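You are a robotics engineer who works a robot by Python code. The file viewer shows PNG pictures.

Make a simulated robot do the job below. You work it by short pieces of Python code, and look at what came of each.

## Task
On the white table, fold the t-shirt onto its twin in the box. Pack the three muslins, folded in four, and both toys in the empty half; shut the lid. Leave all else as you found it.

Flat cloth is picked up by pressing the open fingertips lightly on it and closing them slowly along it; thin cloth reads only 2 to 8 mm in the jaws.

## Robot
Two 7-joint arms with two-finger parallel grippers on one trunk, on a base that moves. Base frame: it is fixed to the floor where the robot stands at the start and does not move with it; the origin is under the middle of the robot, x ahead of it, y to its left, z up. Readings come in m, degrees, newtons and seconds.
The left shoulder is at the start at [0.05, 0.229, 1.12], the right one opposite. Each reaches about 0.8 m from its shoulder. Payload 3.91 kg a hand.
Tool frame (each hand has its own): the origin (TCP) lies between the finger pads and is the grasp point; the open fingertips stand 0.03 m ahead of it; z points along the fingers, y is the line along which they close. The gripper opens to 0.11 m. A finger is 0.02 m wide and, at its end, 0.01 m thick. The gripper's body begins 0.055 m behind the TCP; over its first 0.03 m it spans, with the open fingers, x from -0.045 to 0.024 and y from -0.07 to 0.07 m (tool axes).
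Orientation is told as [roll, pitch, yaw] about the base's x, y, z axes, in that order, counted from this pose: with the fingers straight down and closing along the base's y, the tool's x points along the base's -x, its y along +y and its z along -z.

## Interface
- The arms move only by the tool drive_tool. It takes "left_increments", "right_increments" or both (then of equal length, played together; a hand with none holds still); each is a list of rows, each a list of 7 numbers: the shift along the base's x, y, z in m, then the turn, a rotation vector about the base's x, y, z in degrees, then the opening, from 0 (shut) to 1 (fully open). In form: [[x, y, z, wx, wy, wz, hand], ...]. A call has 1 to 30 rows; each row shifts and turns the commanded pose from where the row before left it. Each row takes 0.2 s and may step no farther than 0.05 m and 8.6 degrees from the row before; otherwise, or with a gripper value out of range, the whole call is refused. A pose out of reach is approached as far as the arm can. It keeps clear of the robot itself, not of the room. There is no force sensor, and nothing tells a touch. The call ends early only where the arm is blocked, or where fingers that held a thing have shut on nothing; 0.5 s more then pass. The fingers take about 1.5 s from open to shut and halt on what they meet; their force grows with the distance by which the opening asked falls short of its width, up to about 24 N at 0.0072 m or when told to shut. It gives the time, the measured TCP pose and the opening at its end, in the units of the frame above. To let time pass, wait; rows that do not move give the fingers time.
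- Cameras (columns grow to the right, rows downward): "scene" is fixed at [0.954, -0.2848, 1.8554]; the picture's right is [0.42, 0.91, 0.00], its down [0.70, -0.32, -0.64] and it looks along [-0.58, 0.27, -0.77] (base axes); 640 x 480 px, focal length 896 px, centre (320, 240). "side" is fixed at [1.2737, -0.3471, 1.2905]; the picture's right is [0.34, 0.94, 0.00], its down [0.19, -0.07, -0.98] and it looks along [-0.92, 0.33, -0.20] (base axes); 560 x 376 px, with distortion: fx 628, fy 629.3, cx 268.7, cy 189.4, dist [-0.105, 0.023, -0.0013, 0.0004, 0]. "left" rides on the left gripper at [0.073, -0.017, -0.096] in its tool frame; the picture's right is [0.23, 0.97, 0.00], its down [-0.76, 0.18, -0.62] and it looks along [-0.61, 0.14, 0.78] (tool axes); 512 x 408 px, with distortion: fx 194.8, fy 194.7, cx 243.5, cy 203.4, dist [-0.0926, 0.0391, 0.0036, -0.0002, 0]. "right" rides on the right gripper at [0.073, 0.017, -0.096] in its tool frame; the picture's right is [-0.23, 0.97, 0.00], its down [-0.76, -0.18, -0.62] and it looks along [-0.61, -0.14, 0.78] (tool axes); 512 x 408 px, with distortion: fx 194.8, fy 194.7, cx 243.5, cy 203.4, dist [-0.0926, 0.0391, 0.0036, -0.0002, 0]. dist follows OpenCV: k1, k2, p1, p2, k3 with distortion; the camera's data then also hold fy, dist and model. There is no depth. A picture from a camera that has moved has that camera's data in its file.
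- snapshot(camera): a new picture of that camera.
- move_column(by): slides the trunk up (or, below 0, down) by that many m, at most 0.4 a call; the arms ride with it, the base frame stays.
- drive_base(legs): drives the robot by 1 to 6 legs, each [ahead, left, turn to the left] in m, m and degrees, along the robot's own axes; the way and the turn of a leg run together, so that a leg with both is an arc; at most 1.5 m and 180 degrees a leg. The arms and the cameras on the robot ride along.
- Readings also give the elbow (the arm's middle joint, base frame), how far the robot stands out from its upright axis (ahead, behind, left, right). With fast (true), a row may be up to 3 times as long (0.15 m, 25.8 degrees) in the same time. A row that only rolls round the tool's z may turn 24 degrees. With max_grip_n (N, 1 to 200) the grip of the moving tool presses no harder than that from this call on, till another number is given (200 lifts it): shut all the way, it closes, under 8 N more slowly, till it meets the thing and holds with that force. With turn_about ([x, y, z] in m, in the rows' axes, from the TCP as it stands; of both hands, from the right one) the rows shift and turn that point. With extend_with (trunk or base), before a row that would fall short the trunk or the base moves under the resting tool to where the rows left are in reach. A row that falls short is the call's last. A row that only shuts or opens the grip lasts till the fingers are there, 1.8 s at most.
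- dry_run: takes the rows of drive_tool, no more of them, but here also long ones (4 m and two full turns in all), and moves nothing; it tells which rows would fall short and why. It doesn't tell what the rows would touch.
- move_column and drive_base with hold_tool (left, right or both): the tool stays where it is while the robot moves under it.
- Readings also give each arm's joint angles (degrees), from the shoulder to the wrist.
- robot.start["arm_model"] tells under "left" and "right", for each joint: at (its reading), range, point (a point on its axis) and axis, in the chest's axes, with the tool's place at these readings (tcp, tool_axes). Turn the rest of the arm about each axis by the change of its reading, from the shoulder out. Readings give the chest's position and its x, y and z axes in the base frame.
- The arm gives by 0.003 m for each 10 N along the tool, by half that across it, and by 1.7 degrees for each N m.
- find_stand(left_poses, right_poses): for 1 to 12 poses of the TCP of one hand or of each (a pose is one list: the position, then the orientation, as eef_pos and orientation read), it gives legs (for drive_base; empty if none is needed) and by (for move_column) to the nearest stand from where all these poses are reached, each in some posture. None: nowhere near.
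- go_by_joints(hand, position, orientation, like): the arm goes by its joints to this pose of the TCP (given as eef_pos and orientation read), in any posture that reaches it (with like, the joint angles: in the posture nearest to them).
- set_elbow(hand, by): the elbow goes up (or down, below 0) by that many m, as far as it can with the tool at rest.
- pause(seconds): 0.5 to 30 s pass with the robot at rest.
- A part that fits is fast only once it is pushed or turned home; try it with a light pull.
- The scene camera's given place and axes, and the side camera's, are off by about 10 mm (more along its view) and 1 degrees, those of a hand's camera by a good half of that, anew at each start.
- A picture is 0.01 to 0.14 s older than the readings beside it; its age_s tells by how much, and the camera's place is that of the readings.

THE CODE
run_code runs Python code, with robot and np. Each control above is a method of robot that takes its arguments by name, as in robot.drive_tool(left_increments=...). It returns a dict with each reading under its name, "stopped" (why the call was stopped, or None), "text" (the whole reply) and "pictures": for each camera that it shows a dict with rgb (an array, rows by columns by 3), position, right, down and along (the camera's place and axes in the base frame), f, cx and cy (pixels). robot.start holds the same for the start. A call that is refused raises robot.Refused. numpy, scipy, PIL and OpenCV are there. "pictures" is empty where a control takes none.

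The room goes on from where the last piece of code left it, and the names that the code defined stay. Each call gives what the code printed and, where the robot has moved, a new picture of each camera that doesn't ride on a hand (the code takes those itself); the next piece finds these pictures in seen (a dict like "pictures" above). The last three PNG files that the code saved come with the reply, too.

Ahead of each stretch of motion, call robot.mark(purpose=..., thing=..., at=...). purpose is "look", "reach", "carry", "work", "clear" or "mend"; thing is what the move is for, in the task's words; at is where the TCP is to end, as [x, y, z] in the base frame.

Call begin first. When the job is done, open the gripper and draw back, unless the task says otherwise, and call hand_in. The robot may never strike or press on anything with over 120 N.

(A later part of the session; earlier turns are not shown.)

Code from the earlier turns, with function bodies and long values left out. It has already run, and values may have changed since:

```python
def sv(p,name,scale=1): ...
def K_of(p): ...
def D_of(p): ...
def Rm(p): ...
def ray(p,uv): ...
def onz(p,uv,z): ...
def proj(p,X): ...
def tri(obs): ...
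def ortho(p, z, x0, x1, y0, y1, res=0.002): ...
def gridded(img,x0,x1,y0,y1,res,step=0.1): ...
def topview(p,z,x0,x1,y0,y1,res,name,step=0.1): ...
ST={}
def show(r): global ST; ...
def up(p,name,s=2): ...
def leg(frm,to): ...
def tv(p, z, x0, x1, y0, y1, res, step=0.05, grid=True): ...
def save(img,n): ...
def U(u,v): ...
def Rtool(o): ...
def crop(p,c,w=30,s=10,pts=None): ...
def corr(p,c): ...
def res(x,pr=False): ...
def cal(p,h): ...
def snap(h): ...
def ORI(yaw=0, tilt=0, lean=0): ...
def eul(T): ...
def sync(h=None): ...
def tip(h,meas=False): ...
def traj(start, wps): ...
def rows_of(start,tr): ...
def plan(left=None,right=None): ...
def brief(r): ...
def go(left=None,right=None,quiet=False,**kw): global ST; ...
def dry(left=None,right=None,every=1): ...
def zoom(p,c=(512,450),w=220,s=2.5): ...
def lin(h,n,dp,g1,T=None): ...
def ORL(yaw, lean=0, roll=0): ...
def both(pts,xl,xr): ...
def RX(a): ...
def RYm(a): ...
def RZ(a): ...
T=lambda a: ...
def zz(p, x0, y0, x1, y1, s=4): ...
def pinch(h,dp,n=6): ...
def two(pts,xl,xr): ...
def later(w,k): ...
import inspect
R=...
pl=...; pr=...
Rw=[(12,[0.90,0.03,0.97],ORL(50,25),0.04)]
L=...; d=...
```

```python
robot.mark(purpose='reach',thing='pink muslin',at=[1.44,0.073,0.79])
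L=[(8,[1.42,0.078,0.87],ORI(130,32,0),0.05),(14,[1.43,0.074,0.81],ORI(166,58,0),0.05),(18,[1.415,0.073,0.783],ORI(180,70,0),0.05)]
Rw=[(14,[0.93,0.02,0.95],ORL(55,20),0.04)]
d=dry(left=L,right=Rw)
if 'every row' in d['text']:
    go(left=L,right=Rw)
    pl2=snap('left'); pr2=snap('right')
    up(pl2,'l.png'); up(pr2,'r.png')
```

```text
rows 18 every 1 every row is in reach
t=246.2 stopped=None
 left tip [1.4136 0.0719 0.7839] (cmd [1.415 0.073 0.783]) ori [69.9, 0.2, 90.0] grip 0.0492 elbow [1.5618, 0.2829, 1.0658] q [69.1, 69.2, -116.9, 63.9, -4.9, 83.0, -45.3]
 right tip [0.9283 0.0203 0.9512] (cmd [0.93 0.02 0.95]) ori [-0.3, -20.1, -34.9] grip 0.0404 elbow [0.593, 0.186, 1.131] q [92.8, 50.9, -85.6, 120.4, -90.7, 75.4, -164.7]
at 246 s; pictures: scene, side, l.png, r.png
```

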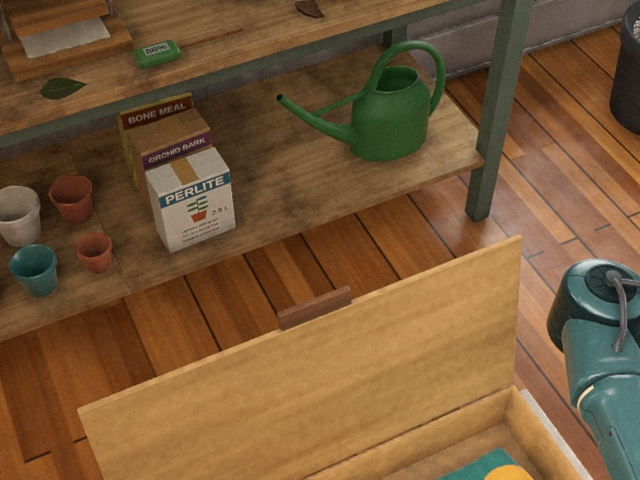

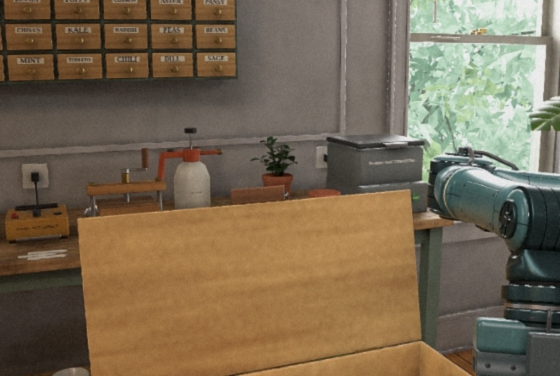

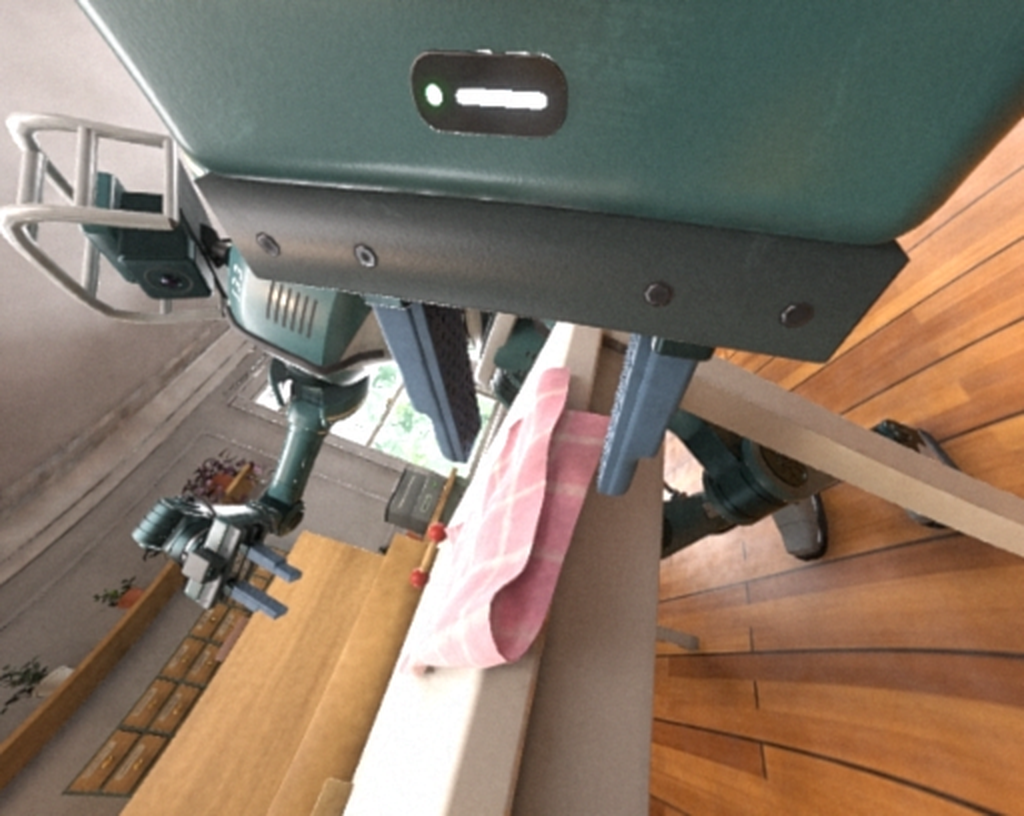

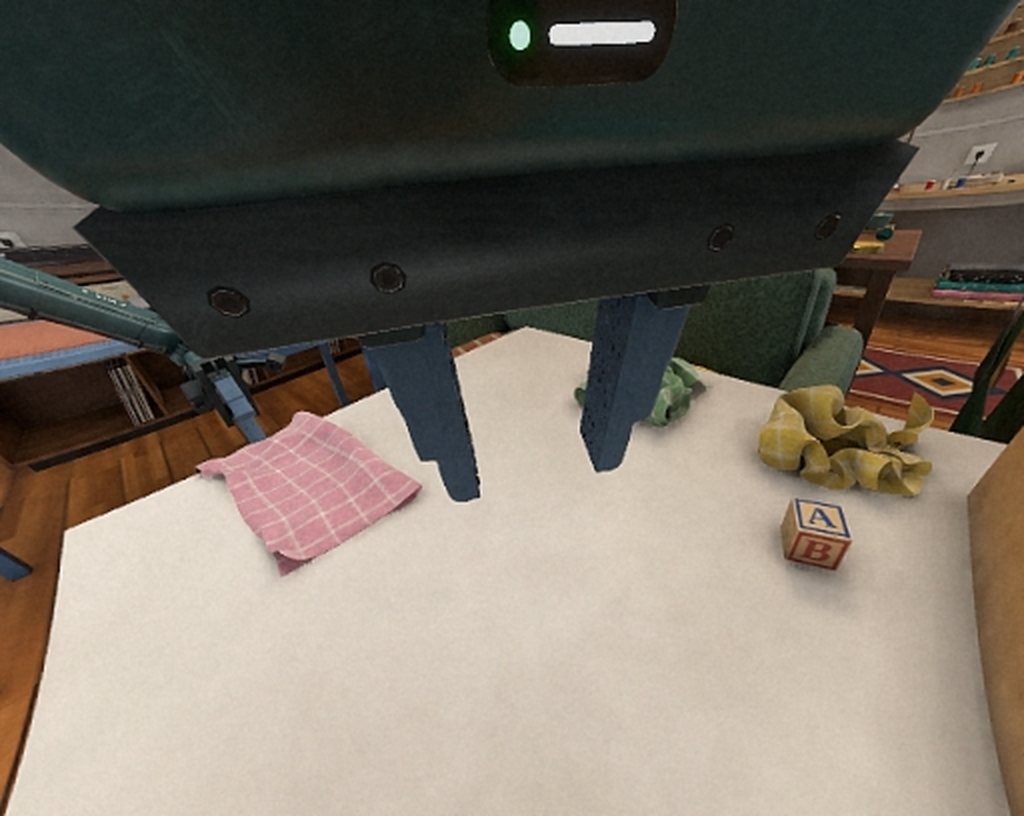

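```python
save(zz(pl2,400,320,680,700,2.8),'a.png')
def ony(p,uv,y):
    o=np.array(p['position']); d=ray(p,uv)
    if isinstance(d,tuple): d=d[1]
    return o+d*(y-o[1])/d[1]
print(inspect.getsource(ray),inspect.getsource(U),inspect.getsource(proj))
def iU(uv): # raw -> upright 2x
    a=np.array(U(0,0)); bx=np.array(U(1,0))-a; by=np.array(U(0,1))-a
    return np.linalg.solve(np.array([bx,by]).T,np.array(uv)-a)
for y in [0.0,0.04,0.073,0.11,0.15,0.25]:
    print(y,[iU(proj(pl2,[x,y,z])).round() for x,z in [(1.382,0.777),(1.40,0.777),(1.382,0.757),(1.40,0.757)]])
```

```text
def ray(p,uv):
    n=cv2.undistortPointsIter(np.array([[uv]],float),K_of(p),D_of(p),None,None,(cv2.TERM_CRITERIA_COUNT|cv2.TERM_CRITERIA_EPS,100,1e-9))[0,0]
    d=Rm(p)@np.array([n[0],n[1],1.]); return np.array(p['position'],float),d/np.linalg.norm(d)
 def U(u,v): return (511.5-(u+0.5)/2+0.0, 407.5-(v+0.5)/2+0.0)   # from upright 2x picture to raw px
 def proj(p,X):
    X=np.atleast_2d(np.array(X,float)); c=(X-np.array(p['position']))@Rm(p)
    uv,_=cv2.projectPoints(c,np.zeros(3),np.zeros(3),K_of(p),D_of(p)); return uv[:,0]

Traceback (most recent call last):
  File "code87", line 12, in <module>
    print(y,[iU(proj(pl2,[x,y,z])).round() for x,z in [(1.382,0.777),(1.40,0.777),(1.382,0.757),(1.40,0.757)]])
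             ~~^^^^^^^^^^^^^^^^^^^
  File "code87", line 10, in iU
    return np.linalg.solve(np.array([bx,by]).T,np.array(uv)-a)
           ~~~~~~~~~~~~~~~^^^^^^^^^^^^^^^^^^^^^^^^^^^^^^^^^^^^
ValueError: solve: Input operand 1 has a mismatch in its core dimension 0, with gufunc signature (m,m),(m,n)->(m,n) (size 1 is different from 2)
at 246 s; pictures: a.png
```

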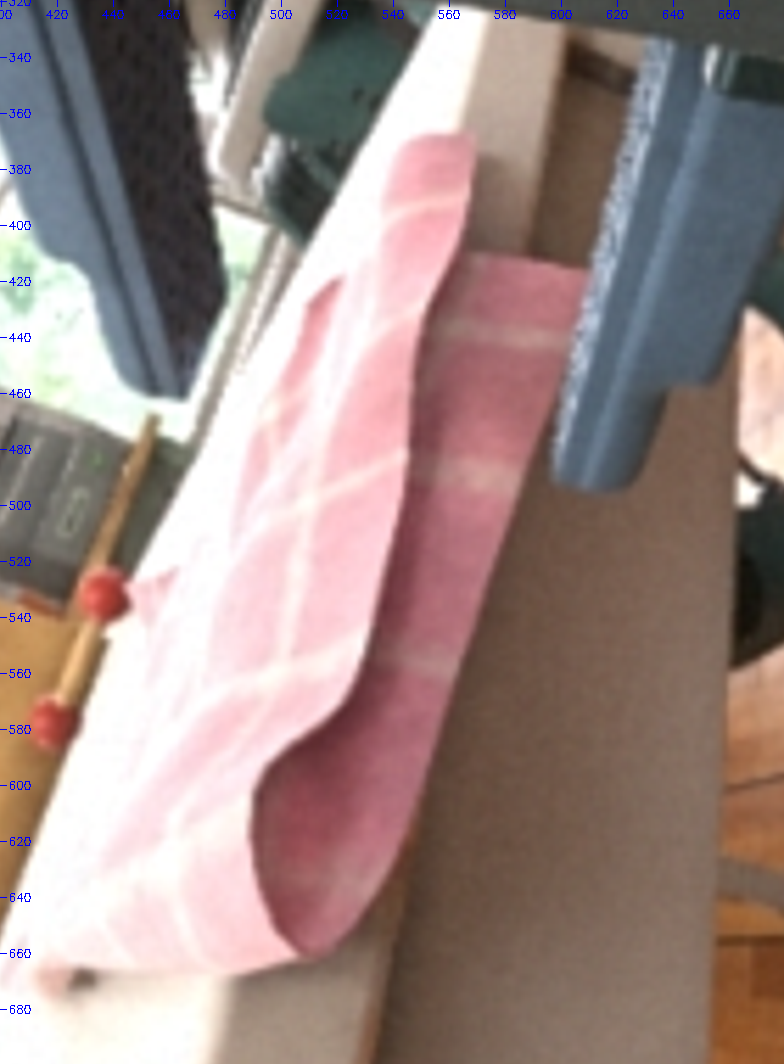

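```python
def iU(uv):
    uv=np.array(uv).reshape(-1,2); return np.c_[(511.5-uv[:,0])*2-0.5,(407.5-uv[:,1])*2-0.5]
def ony(p,uv,y):
    o,d=ray(p,uv); return o+d*(y-o[1])/d[1]
def onx(p,uv,x):
    o,d=ray(p,uv); return o+d*(x-o[0])/d[0]
for y in [0.0,0.04,0.073,0.11,0.15,0.25]:
    print(y,[iU(proj(pl2,[x,y,z]))[0].round() for x,z in [(1.382,0.777),(1.40,0.777),(1.382,0.757),(1.40,0.757)]])
for a,b in [((635,505),(530,548)),((590,506),(545,480)),((548,502),(551,426)),((510,503),(567,386)),((480,502),(568,367))]:
    print(tri([(pl,U(*a)),(pl2,U(*b))]))
for uv,y in [((563,558),0.04),((584,490),0.07),((602,439),0.10)]:
    print('low',ony(pl2,U(*uv),y).round(4),onx(pl2,U(*uv),1.395).round(4))
```

```text
0.0 [array([475., 677.]), array([487., 678.]), array([527., 692.]), array([545., 695.])]
0.04 [array([505., 566.]), array([518., 556.]), array([550., 581.]), array([567., 573.])]
0.073 [array([524., 495.]), array([538., 480.]), array([564., 510.]), array([581., 496.])]
0.11 [array([542., 431.]), array([555., 412.]), array([577., 445.]), array([593., 428.])]
0.15 [array([557., 375.]), array([569., 355.]), array([588., 389.]), array([602., 370.])]
0.25 [array([582., 280.]), array([593., 260.]), array([606., 291.]), array([618., 272.])]
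(array([1.40665474, 0.0410114 , 0.77520692]), [0.8, 1.6])
(array([1.40226283, 0.07159646, 0.77446778]), [0.8, 1.3])
(array([1.39990923, 0.10059118, 0.77703998]), [0.6, 0.8])
(array([1.39764367, 0.12875901, 0.77322434]), [1.1, 1.6])
(array([1.39309386, 0.14876817, 0.77454305]), [0.2, 0.2])
low [1.4145 0.04   0.765 ] [1.395  0.0468 0.7579]
low [1.411  0.07   0.7604] [1.395  0.0791 0.7541]
low [1.4074 0.1    0.7545] [1.395  0.1097 0.7493]
at 246 s; pictures: none, as the robot has not moved
```

```python
robot.mark(purpose='reach',thing='pink muslin',at=[1.414,0.072,0.792])
s70,c70=np.sin(np.radians(70)),np.cos(np.radians(70))
L=[(2,[1.404,0.072,0.776],None,0.068),(4,[1.3775,0.072,0.775],None,0.068)]
for i in range(1,8):
    g=0.068*(1-i/7); L.append((4+i,[1.388-g/2*c70-0.002*(i/7)**2,0.072,0.775+0.007*i/7],None,g))
L.append((13,[1.386,0.072,0.7825],None,0))
d=dry(left=L)
if 'every row' in d['text']:
    go(left=L)
    pl2=snap('left')
    save(zz(pl2,380,300,700,720,2.5),'a.png')
```

```text
rows 13 every 1 every row is in reach
t=248.9 stopped=None
 left tip [1.3841 0.0716 0.7828] (cmd [1.386  0.072  0.7825]) ori [69.9, 0.1, 90.0] grip 0.0028 elbow [1.5639, 0.2858, 1.0681] q [69.2, 69.8, -115.6, 70.4, -5.9, 77.3, -43.6]
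 right tip [0.9282 0.0203 0.9512] (cmd [0.93 0.02 0.95]) ori [-0.3, -20.1, -34.9] grip 0.0404 elbow [0.593, 0.186, 1.131] q [92.8, 50.9, -85.6, 120.4, -90.7, 75.4, -164.7]
at 249 s; pictures: scene, side, a.png
```

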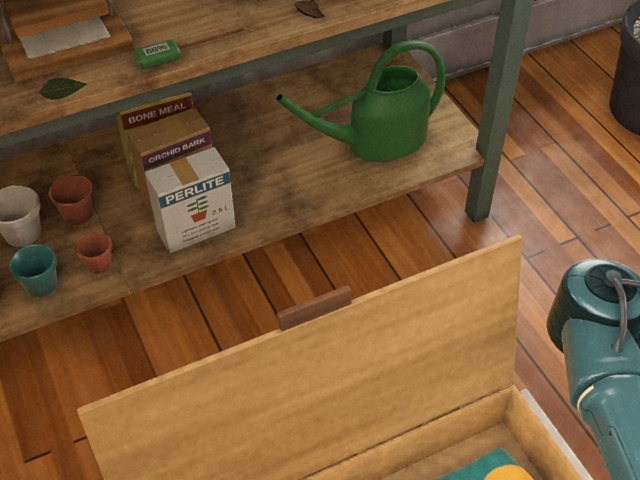

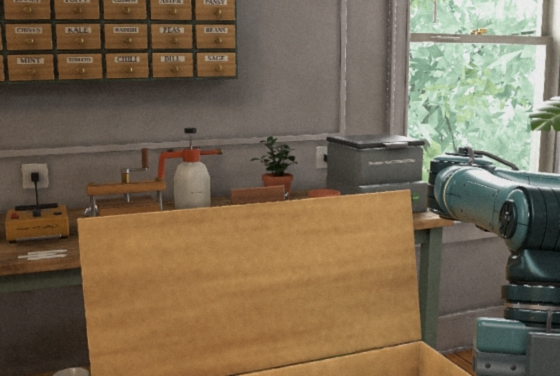

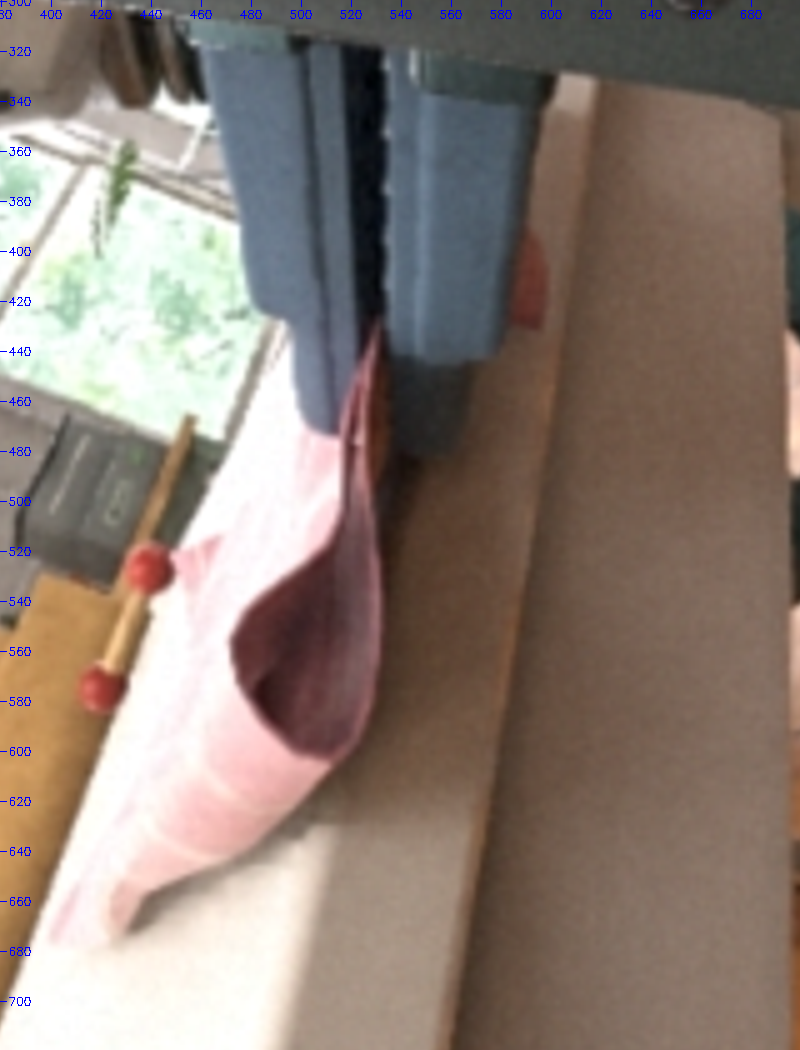

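```python
robot.mark(purpose='work',thing='pink muslin',at=[1.13,0.045,0.82])
L=[(3,[1.370,0.070,0.815],ORI(180,53),0),(6,[1.332,0.065,0.857],ORI(180,31),0),(10,[1.27,0.058,0.882],ORI(180,2),0),(13,[1.215,0.051,0.866],ORI(180,-20),0)]
d=dry(left=L)
if 'every row' in d['text']:
    go(left=L)
    pl2=snap('left'); pr2=snap('right')
    up(pl2,'l.png'); save(zz(pr2,120,330,460,620,3),'a.png')
```

```text
rows 13 every 1 every row is in reach
t=252.0 stopped=None
 left tip [1.2129 0.0506 0.8661] (cmd [1.215 0.051 0.866]) ori [-20.0, 0.2, 89.9] grip 0.0024 elbow [1.3991, 0.1241, 1.2019] q [108.7, 26.0, -120.5, 111.3, -85.2, 83.5, 79.7]
 right tip [0.9284 0.0203 0.9513] (cmd [0.93 0.02 0.95]) ori [-0.3, -20.1, -34.8] grip 0.0404 elbow [0.5933, 0.1859, 1.1302] q [92.5, 50.8, -85.3, 120.4, -90.8, 75.6, -164.7]
at 252 s; pictures: scene, side, l.png, a.png
```

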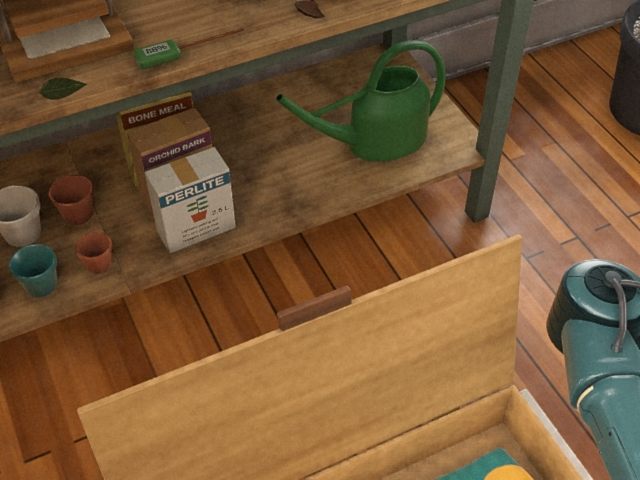

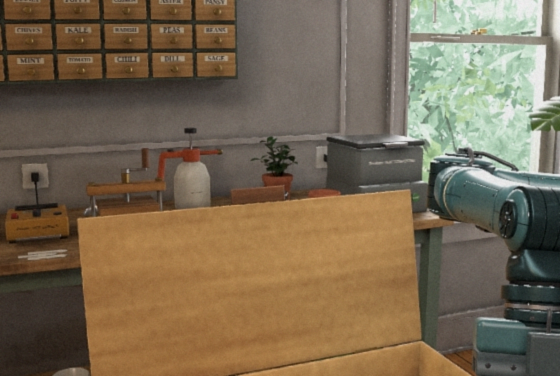

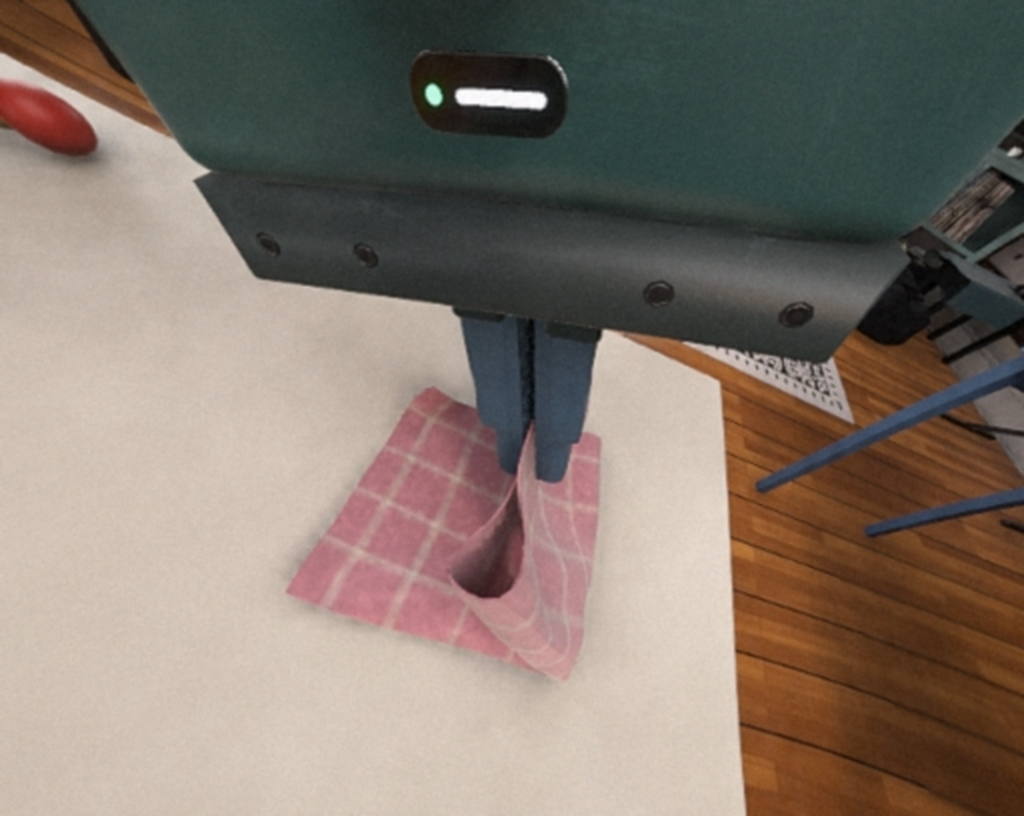

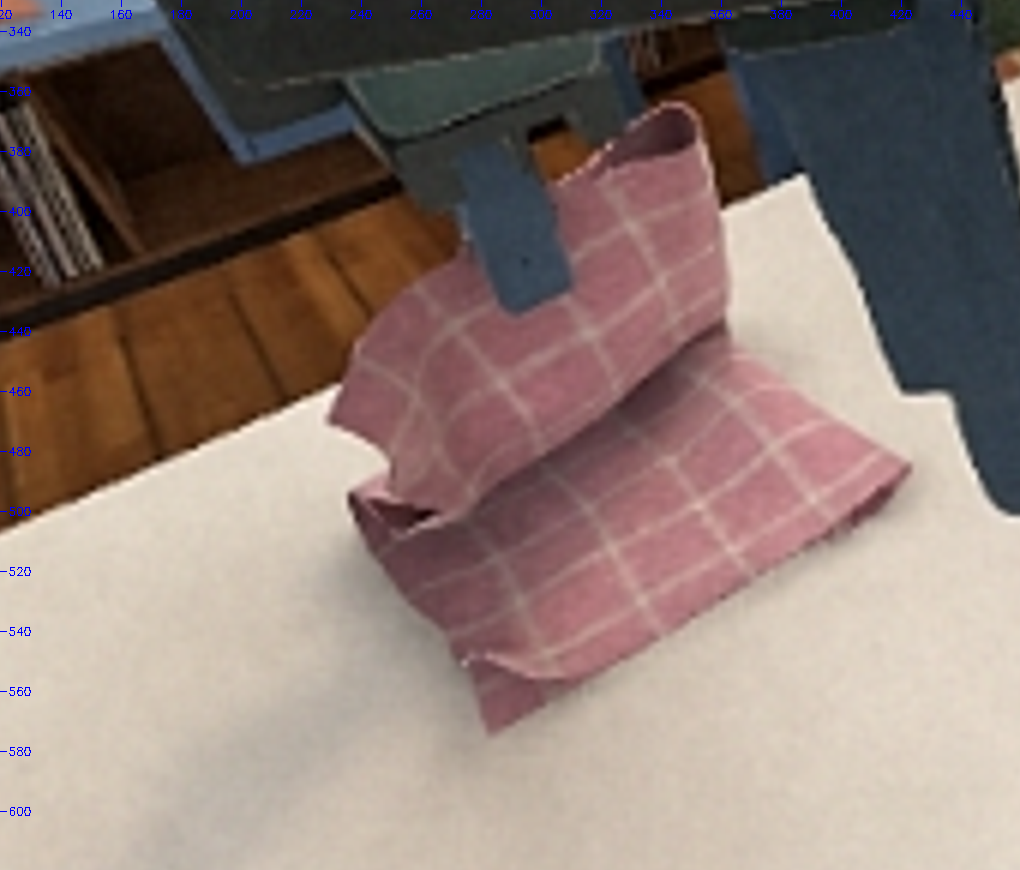

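```python
print(onz(pl2,U(288,592),0.785).round(4),onz(pl2,U(432,388),0.79).round(4),onz(pl2,U(566,680),0.79).round(4),onz(pl2,U(600,436),0.79).round(4))
print(onz(pr2,U(422,485),0.785).round(4),onz(pr2,U(283,574),0.779).round(4))
print('F1 top end',tri([(pl2,U(488,598)),(pr2,U(348,366))]))
print('F1 low end',tri([(pl2,U(288,592)),(pr2,U(422,485))]))
print('F1/F2 corner',tri([(pl2,U(566,680)),(pr2,U(362,430))]))
print('free corner', onx(pr2,U(230,470),1.215), onx(pr2,U(230,470),1.23))
```

```text
[ 1.1382 -0.0116  0.785 ] [1.1543 0.1177 0.79  ] [ 1.2725 -0.0121  0.79  ] [1.2695 0.1332 0.79  ]
[ 1.1318 -0.0242  0.785 ] [1.1388 0.1101 0.779 ]
F1 top end (array([ 1.20176885, -0.012614  ,  0.89936712]), [12.6, 3.1])
F1 low end (array([ 1.13528075, -0.01803038,  0.78402825]), [9.9, 3.7])
F1/F2 corner (array([ 1.26597919, -0.02042785,  0.79469969]), [10.6, 4.0])
free corner [1.215      0.10288541 0.84419266] [1.23       0.10313625 0.83616101]
at 252 s; pictures: none, as the robot has not moved
```

```python
L=[(3,[1.178,0.049,0.832],ORI(180,-38),0),(6,[1.158,0.048,0.801],ORI(180,-50),0)]
Rw=[(5,[0.85,0.01,0.97],ORL(45,20),0.04)]
d=dry(left=L,right=Rw)
if 'every row' in d['text']:
    go(left=L,right=Rw)
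    pl2=snap('left'); pr2=snap('right')
    up(pl2,'l.png'); up(pr2,'r.png')
```

```text
rows 6 every 1 every row is in reach
t=254.0 stopped=None
 left tip [1.1562 0.0478 0.8006] (cmd [1.158 0.048 0.801]) ori [-50.3, -0.1, 90.1] grip 0.0024 elbow [1.22, 0.0932, 1.1259] q [93.5, -8.3, -129.8, 80.9, -82.9, 101.2, 84.9]
 right tip [0.8479 0.0101 0.9713] (cmd [0.85 0.01 0.97]) ori [0.0, -20.2, -45.1] grip 0.0404 elbow [0.554, 0.2391, 1.1359] q [94.6, 63.1, -84.0, 120.2, -87.6, 78.0, -167.0]
at 254 s; pictures: scene, side, l.png, r.png
```

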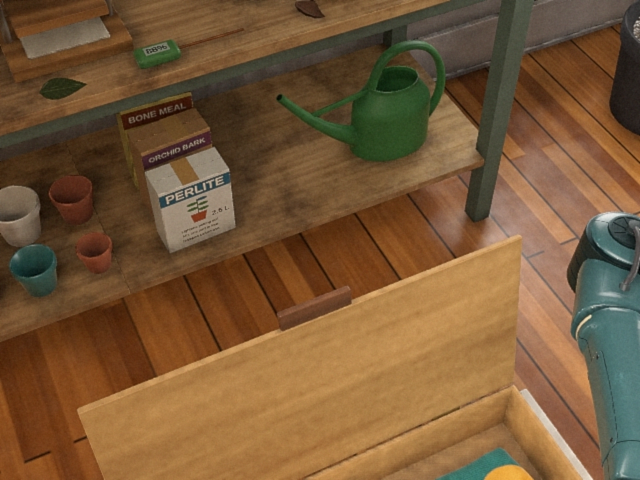

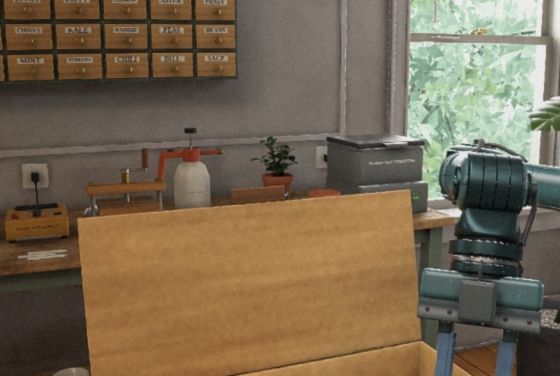

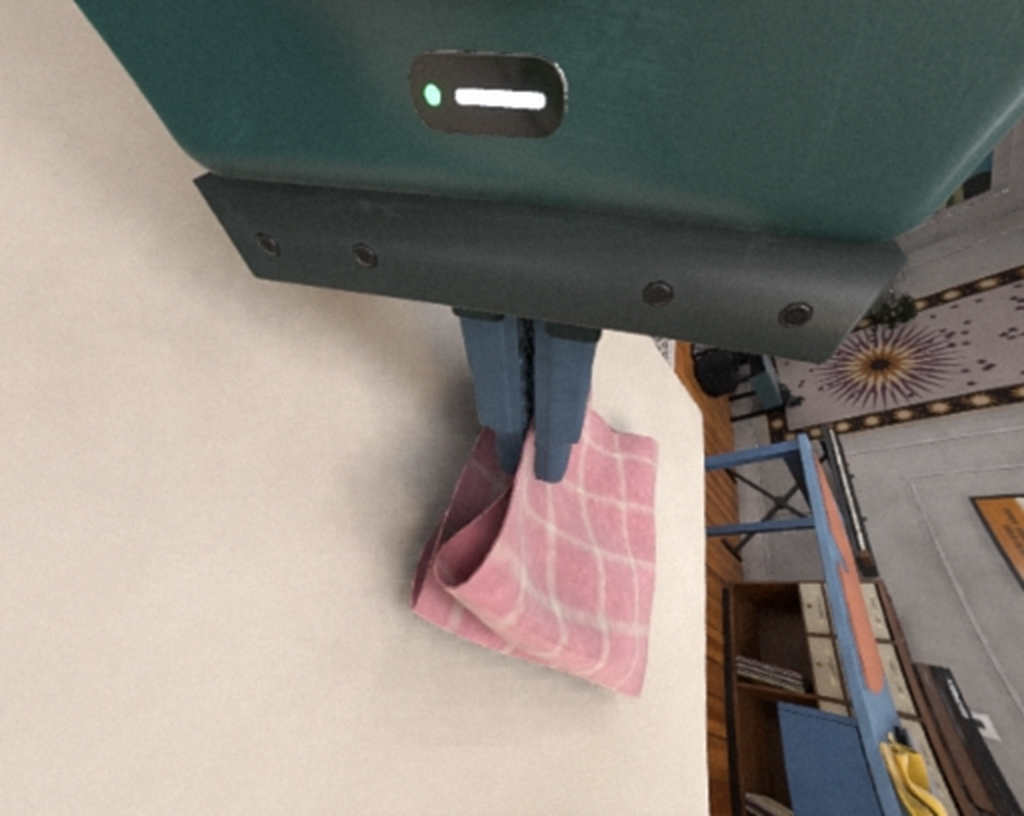

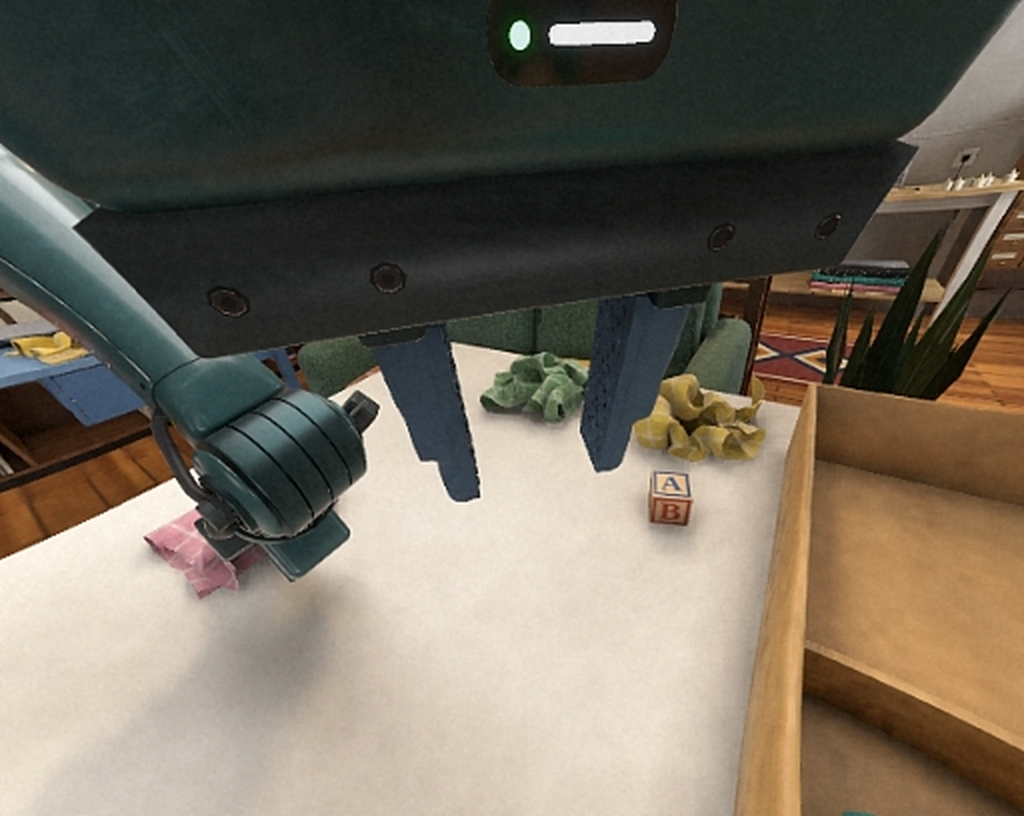

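```python
robot.mark(purpose='clear',thing='pink muslin',at=[1.27,-0.06,0.97])
L=[(2,[1.156,0.048,0.802],None,0.014),(4,[1.138,0.048,0.809],None,0.018),(6,[1.122,0.046,0.835],ORI(180,-42),0.025),(9,[1.15,0.02,0.90],ORI(178,-22),0.03),(12,[1.20,0.0,0.93],ORI(175,0),0.03)]
d=dry(left=L)
if 'every row' in d['text']:
    go(left=L)
    pl2=snap('left'); pr2=snap('right')
    up(pl2,'l.png'); save(tv(pl2,0.785,1.06,1.36,-0.1,0.2,0.0004),'t.png')
```

```text
rows 12 every 1 every row is in reach
t=257.1 stopped=None
 left tip [ 1.1985e+00 -5.0000e-04  9.3120e-01] (cmd [1.2  0.   0.93]) ori [0.1, 0.1, 85.0] grip 0.0312 elbow [1.4531, 0.1529, 1.1971] q [108.9, 37.6, -108.3, 104.0, -77.0, 80.2, 57.8]
 right tip [0.8479 0.0102 0.9711] (cmd [0.85 0.01 0.97]) ori [0.0, -20.2, -45.1] grip 0.0404 elbow [0.5539, 0.239, 1.1351] q [94.7, 63.1, -83.9, 120.1, -87.4, 78.1, -167.0]
at 257 s; pictures: scene, side, l.png, t.png
```

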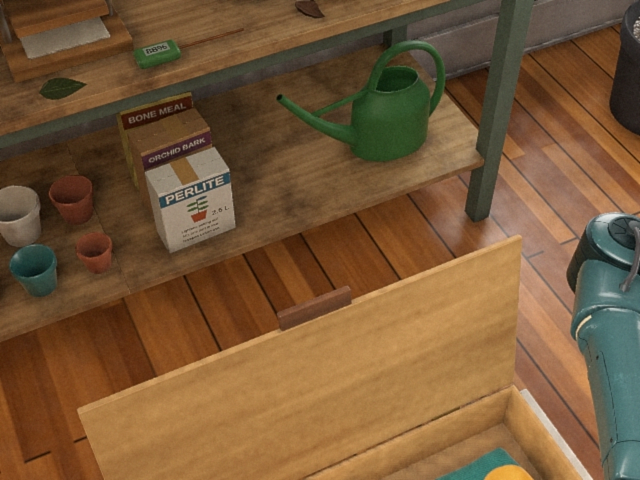

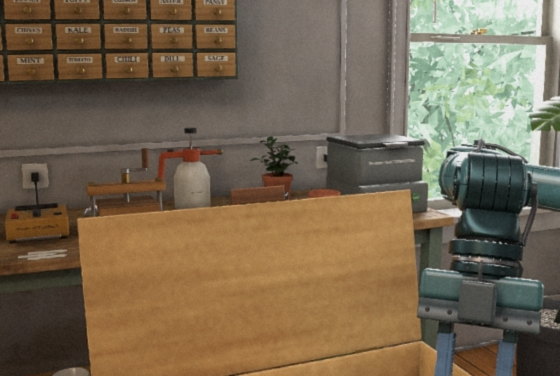

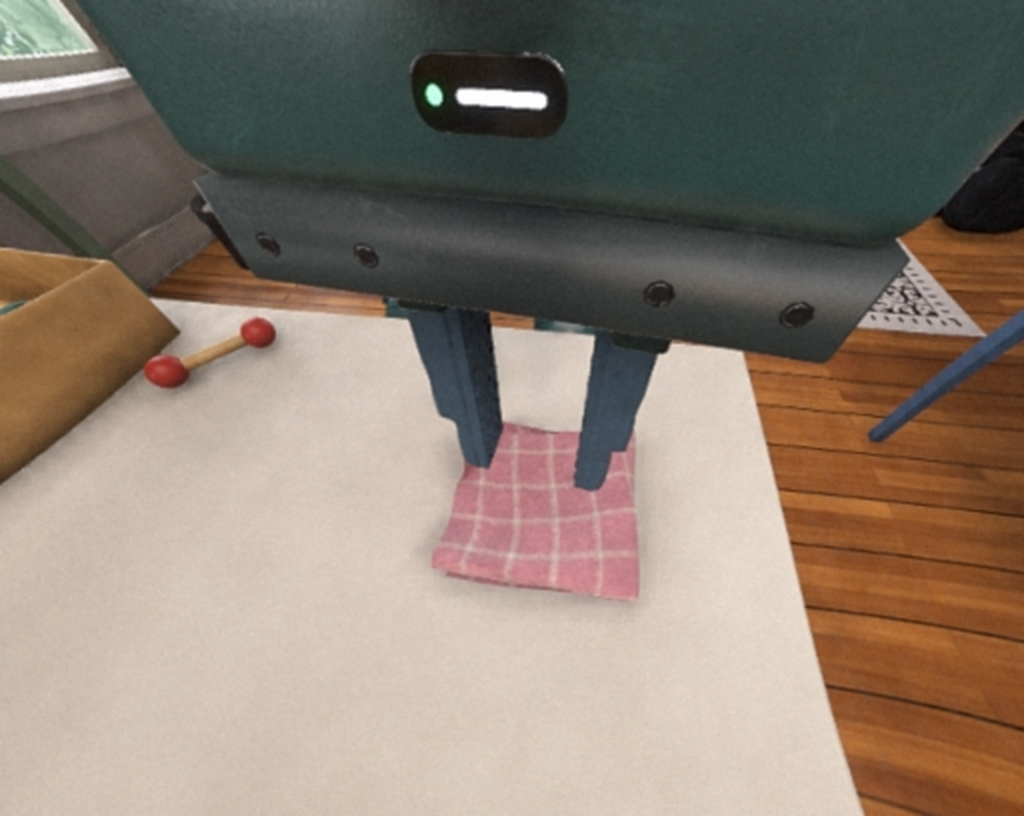

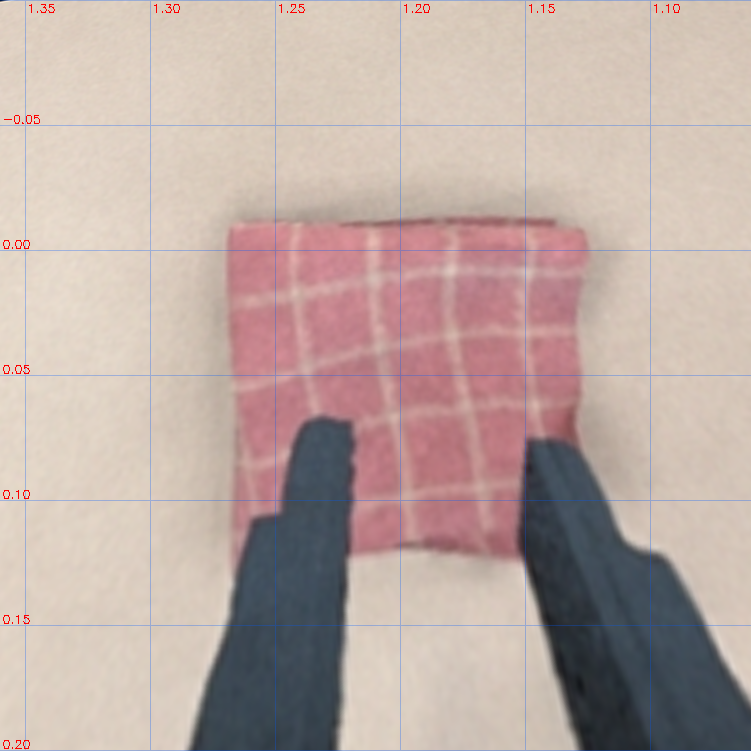

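```python
robot.mark(purpose='reach',thing='pink muslin',at=[1.25,0.045,0.86])
L=[(12,[1.43,-0.04,0.95],RYm(15)@ORL(110,0),0.04)]
Rw=[(3,[0.90,0.02,0.965],ORL(40,17),0.04),(11,[1.16,0.04,0.90],ORI(8,2,5),0.045),(15,[1.25,0.045,0.835],ORI(0,5,0),0.045)]
d=dry(left=L,right=Rw)
if 'every row' in d['text']:
    go(left=L,right=Rw)
    pr2=snap('right')
    up(pr2,'r.png'); save(tv(pr2,0.787,1.06,1.36,-0.1,0.2,0.0004),'t.png')
```

```text
rows 15 every 1 right hand would fall short: row 15 (row 15: joint 2 at its end (1 is at the shoulder); short by 0.016 m and 2.0 degrees; no clear posture reaches the last pose from here; it does with the base 0.071 m ahead and 0.071 to the left; it does with the tool turned by [-11.0, -11.0, 1.0] degrees about the base axes; with extend_with the robot looks for a place from which the rows are in reach)
at 257 s; pictures: scene, side
```

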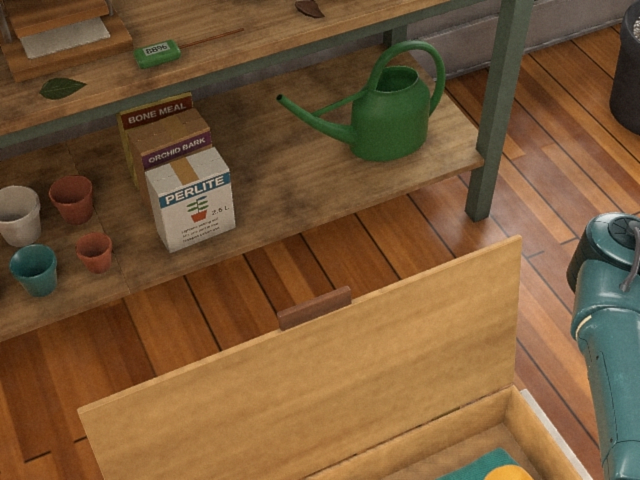

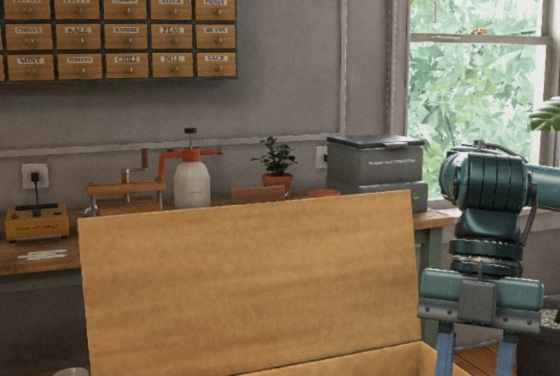

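```python
print(ST['text'][:1500])
def tr_(x,T,y=0.045):
    Rw=[(3,[0.90,0.02,0.965],ORL(40,17),0.04),(11,[x-0.09,y,0.90],ORI(8,2,5),0.045),(15,[x,y,0.835],T,0.045),(18,[x,y,0.783],T,0.045)]
    return dry(right=Rw)
for x,T,nm in [(1.25,ORI(0,0,0),'t0'),(1.25,ORI(0,0,15),'t0 l15'),(1.25,ORI(0,4,20),'t4 l20'),(1.25,ORI(0,4,-15),'t4 l-15'),(1.20,ORI(0,5,0),'x1.20'),(1.22,ORI(0,5,0),'x1.22')]:
    print(nm); tr_(x,T)
```

```text
clock: 257.1
left_eef_pos: [1.1986, -0.0005, 0.9612]
left_orientation: [0.1, 0.1, 85.0]
left_grip_width: 0.0312
left_joint angles: [108.9, 37.6, -108.3, 104.0, -77.0, 80.2, 57.8]
left_elbow: [1.4531, 0.1529, 1.1971]
right_eef_pos: [0.8406, 0.0175, 0.9993]
right_orientation: [0.0, -20.2, -45.1]
right_grip_width: 0.0404
right_joint angles: [94.7, 63.1, -83.9, 120.1, -87.4, 78.1, -167.0]
right_elbow: [0.5539, 0.239, 1.1351]
left joints allow a turn about the tool's z of: [230.0, -130.0]
trunk travel left (down, up): [-0.34, 0.163]
robot x, y, heading: [1.0518, 0.4458, -89.7]
stands out: [0.55, 0.3, 0.47, 0.56]
chest position: [1.0495, 0.4474, 1.1195]
chest axes: [[0.0019, -1.0, 0.0], [1.0, 0.0019, 0.0001], [-0.0001, 0.0, 1.0]]
t0
rows 18 every 1 right hand would fall short: row 12, 13, 14, 15, 16, 17, 18 (row 12: the arm would meet the other arm; short by 0.029 m and 3.0 degrees; no clear posture reaches the last pose from here; it does with the base 0.1 m ahead and 0.0 to the left; it does with the tool turned by [-11.0, -11.0, 0.0] degrees about the base axes; with extend_with the robot looks for a place from which the rows are in reach)
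t0 l15
rows 18 every 1 right hand would fall short: row 12, 13, 14, 15, 16, 17, 18 (row 12: the arm would meet the other arm; short by 0.028 m and 3.0 degrees; another posture of the arm reaches the last pose; with extend_with the robot looks for a place from which the rows are in reach)
t4 l20
rows 18 every 1 right hand would fall short: row 12, 13, 14, 15, 16, 17, 18 (row 12: the arm would meet the other arm; short by 0.028 m and 4.0 degrees; another posture of the arm reaches the last pose; with extend_with the robot looks for a place from which the rows are in reach)
t4 l-15
rows 18 every 1 right hand would fall short: row 12, 13, 14, 15, 16, 17, 18 (row 12: the arm would meet the other arm; short by 0.031 m and 6.0 degrees; no clear posture reaches the last pose from here; it does with the base 0.071 m ahead and 0.071 to the left and the trunk moved by -0.3; with extend_with the robot looks for a place from which the rows are in reach)
x1.20
rows 18 every 1 right hand would fall short: row 12, 13, 14, 15, 16, 17, 18 (row 12: the arm would meet the other arm; short by 0.014 m and 1.0 degrees; the last pose is in reach with the trunk moved by 0.05 m; with extend_with the robot looks for a place from which the rows are in reach)
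x1.22
rows 18 every 1 right hand would fall short: row 12, 13, 14, 15, 16, 17, 18 (row 12: the arm would meet the other arm; short by 0.018 m and 2.0 degrees; the last pose is in reach with the trunk moved by 0.05 m; with extend_with the robot looks for a place from which the rows are in reach)
at 257 s; pictures: scene, side
```

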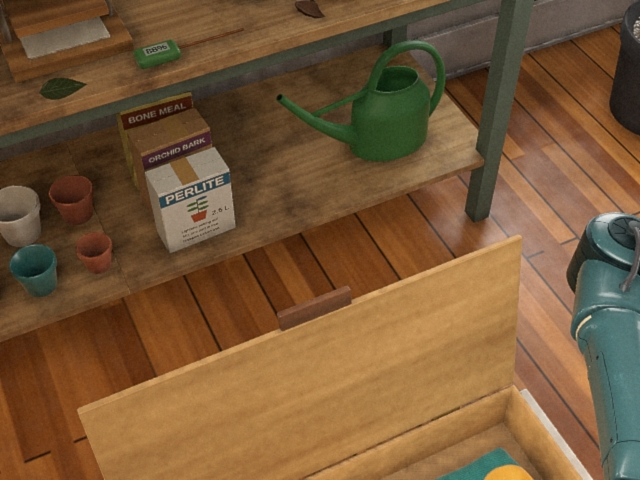

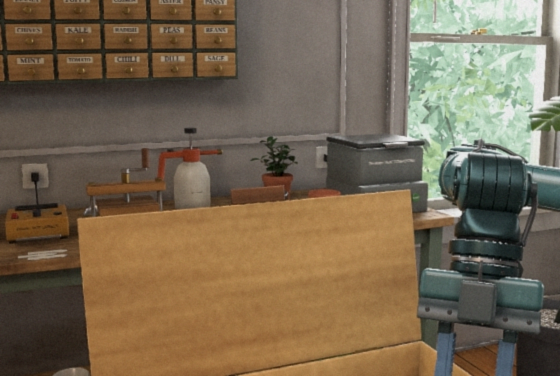

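```python
L=[(12,[1.45,-0.04,0.95],RYm(15)@ORL(110,0),0.04)]
def tr_(x,T,y=0.045):
    Rw=[(3,[0.90,0.02,0.965],ORL(40,17),0.04),(11,[x-0.09,y,0.90],ORI(8,2,5),0.045),(15,[x,y,0.835],T,0.045),(18,[x,y,0.783],T,0.045)]
    return dry(left=L,right=Rw)
for x,T,nm in [(1.25,ORI(0,0,0),'t0'),(1.25,ORI(0,0,15),'t0 l15'),(1.25,ORI(0,4,20),'t4 l20'),(1.25,ORI(0,-4,12),'t-4 l12'),(1.20,ORI(0,5,0),'x1.20'),(1.22,ORI(0,5,0),'x1.22')]:
    print(nm); tr_(x,T)
print([ (j['range']) for j in robot.start['arm_model']['right']['joints']] if 'joints' in robot.start['arm_model']['right'] else robot.start['arm_model']['right'].keys())
```

```text
t0
rows 18 every 1 every row is in reach
t0 l15
rows 18 every 1 every row is in reach
t4 l20
rows 18 every 1 every row is in reach
t-4 l12
rows 18 every 1 every row is in reach
x1.20
rows 18 every 1 every row is in reach
x1.22
rows 18 every 1 every row is in reach
dict_keys(['at', 'range', 'point', 'axis', 'slides', 'tcp', 'tool_axes'])
at 257 s; pictures: scene, side
```

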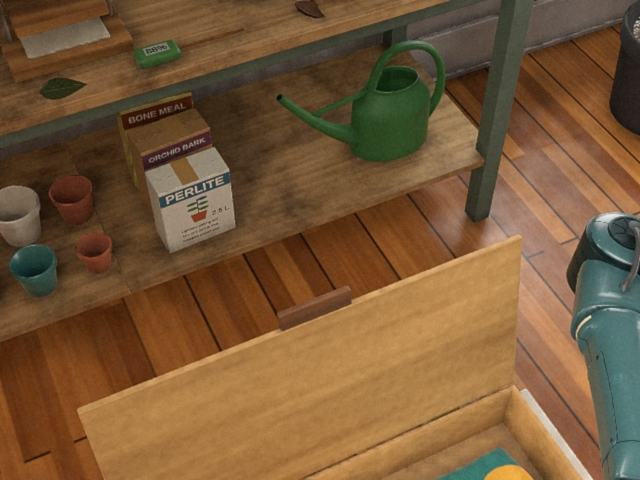

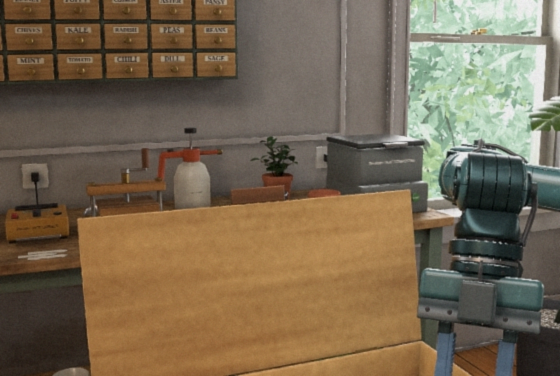

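```python
TP=None
for T in [ORI(0,5,8),ORI(0,5,12),ORI(0,4,15)]:
    if 'every row' in tr_(1.252,T)['text']: TP=T; break
robot.mark(purpose='reach',thing='pink muslin',at=[1.25,0.045,0.86])
Rw=[(3,[0.90,0.02,0.965],ORL(40,17),0.04),(11,[1.16,0.04,0.90],ORI(8,2,8),0.045),(15,[1.245,0.045,0.84],TP,0.045)]
d=dry(left=L,right=Rw)
if 'every row' in d['text']:
    go(left=L,right=Rw)
    pr2=snap('right')
    up(pr2,'r.png'); save(tv(pr2,0.787,1.06,1.36,-0.1,0.2,0.0004),'t.png')
```

```text
rows 18 every 1 right hand would fall short: row 15, 17 (row 15: joint 2 at its end (1 is at the shoulder); short by 0.016 m and 1.0 degrees; no clear posture reaches the last pose from here; it does with the base 0.071 m ahead and 0.071 to the left; it does with the tool turned by [0.0, -15.0, 2.0] degrees about the base axes; with extend_with the robot looks for a place from which the rows are in reach)
rows 18 every 1 right hand would fall short: row 15, 17 (row 15: joint 2 at its end (1 is at the shoulder); short by 0.013 m and 1.0 degrees; no clear posture reaches the last pose from here; it does with the base 0.071 m ahead and 0.071 to the left; it does with the tool turned by [0.0, -15.0, 3.0] degrees about the base axes; with extend_with the robot looks for a place from which the rows are in reach)
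rows 18 every 1 right hand would fall short: row 15, 17 (row 15: joint 2 at its end (1 is at the shoulder); short by 0.004 m and 0.0 degrees; no clear posture reaches the last pose from here; it does with the base 0.071 m ahead and 0.071 to the left; it does with the tool turned by [0.0, -14.0, 4.0] degrees about the base axes; with extend_with the robot looks for a place from which the rows are in reach)
rows 15 every 1 every row is in reach
t=260.6 stopped=None
 left tip [ 1.4478 -0.0402  0.9499] (cmd [ 1.45 -0.04  0.95]) ori [5.5, 14.2, 20.7] grip 0.0400 elbow [1.5531, 0.2559, 1.15] q [103.5, 65.6, -101.3, 79.1, -69.9, 88.8, -57.0]
 right tip [1.2429 0.0451 0.8416] (cmd [1.245 0.045 0.84 ]) ori [-3.0, -7.6, -81.4] grip 0.0432 elbow [0.9548, 0.1181, 1.0999] q [86.6, -21.9, -98.4, 63.5, -97.8, 83.6, -101.6]
at 261 s; pictures: scene, side, r.png, t.png
```

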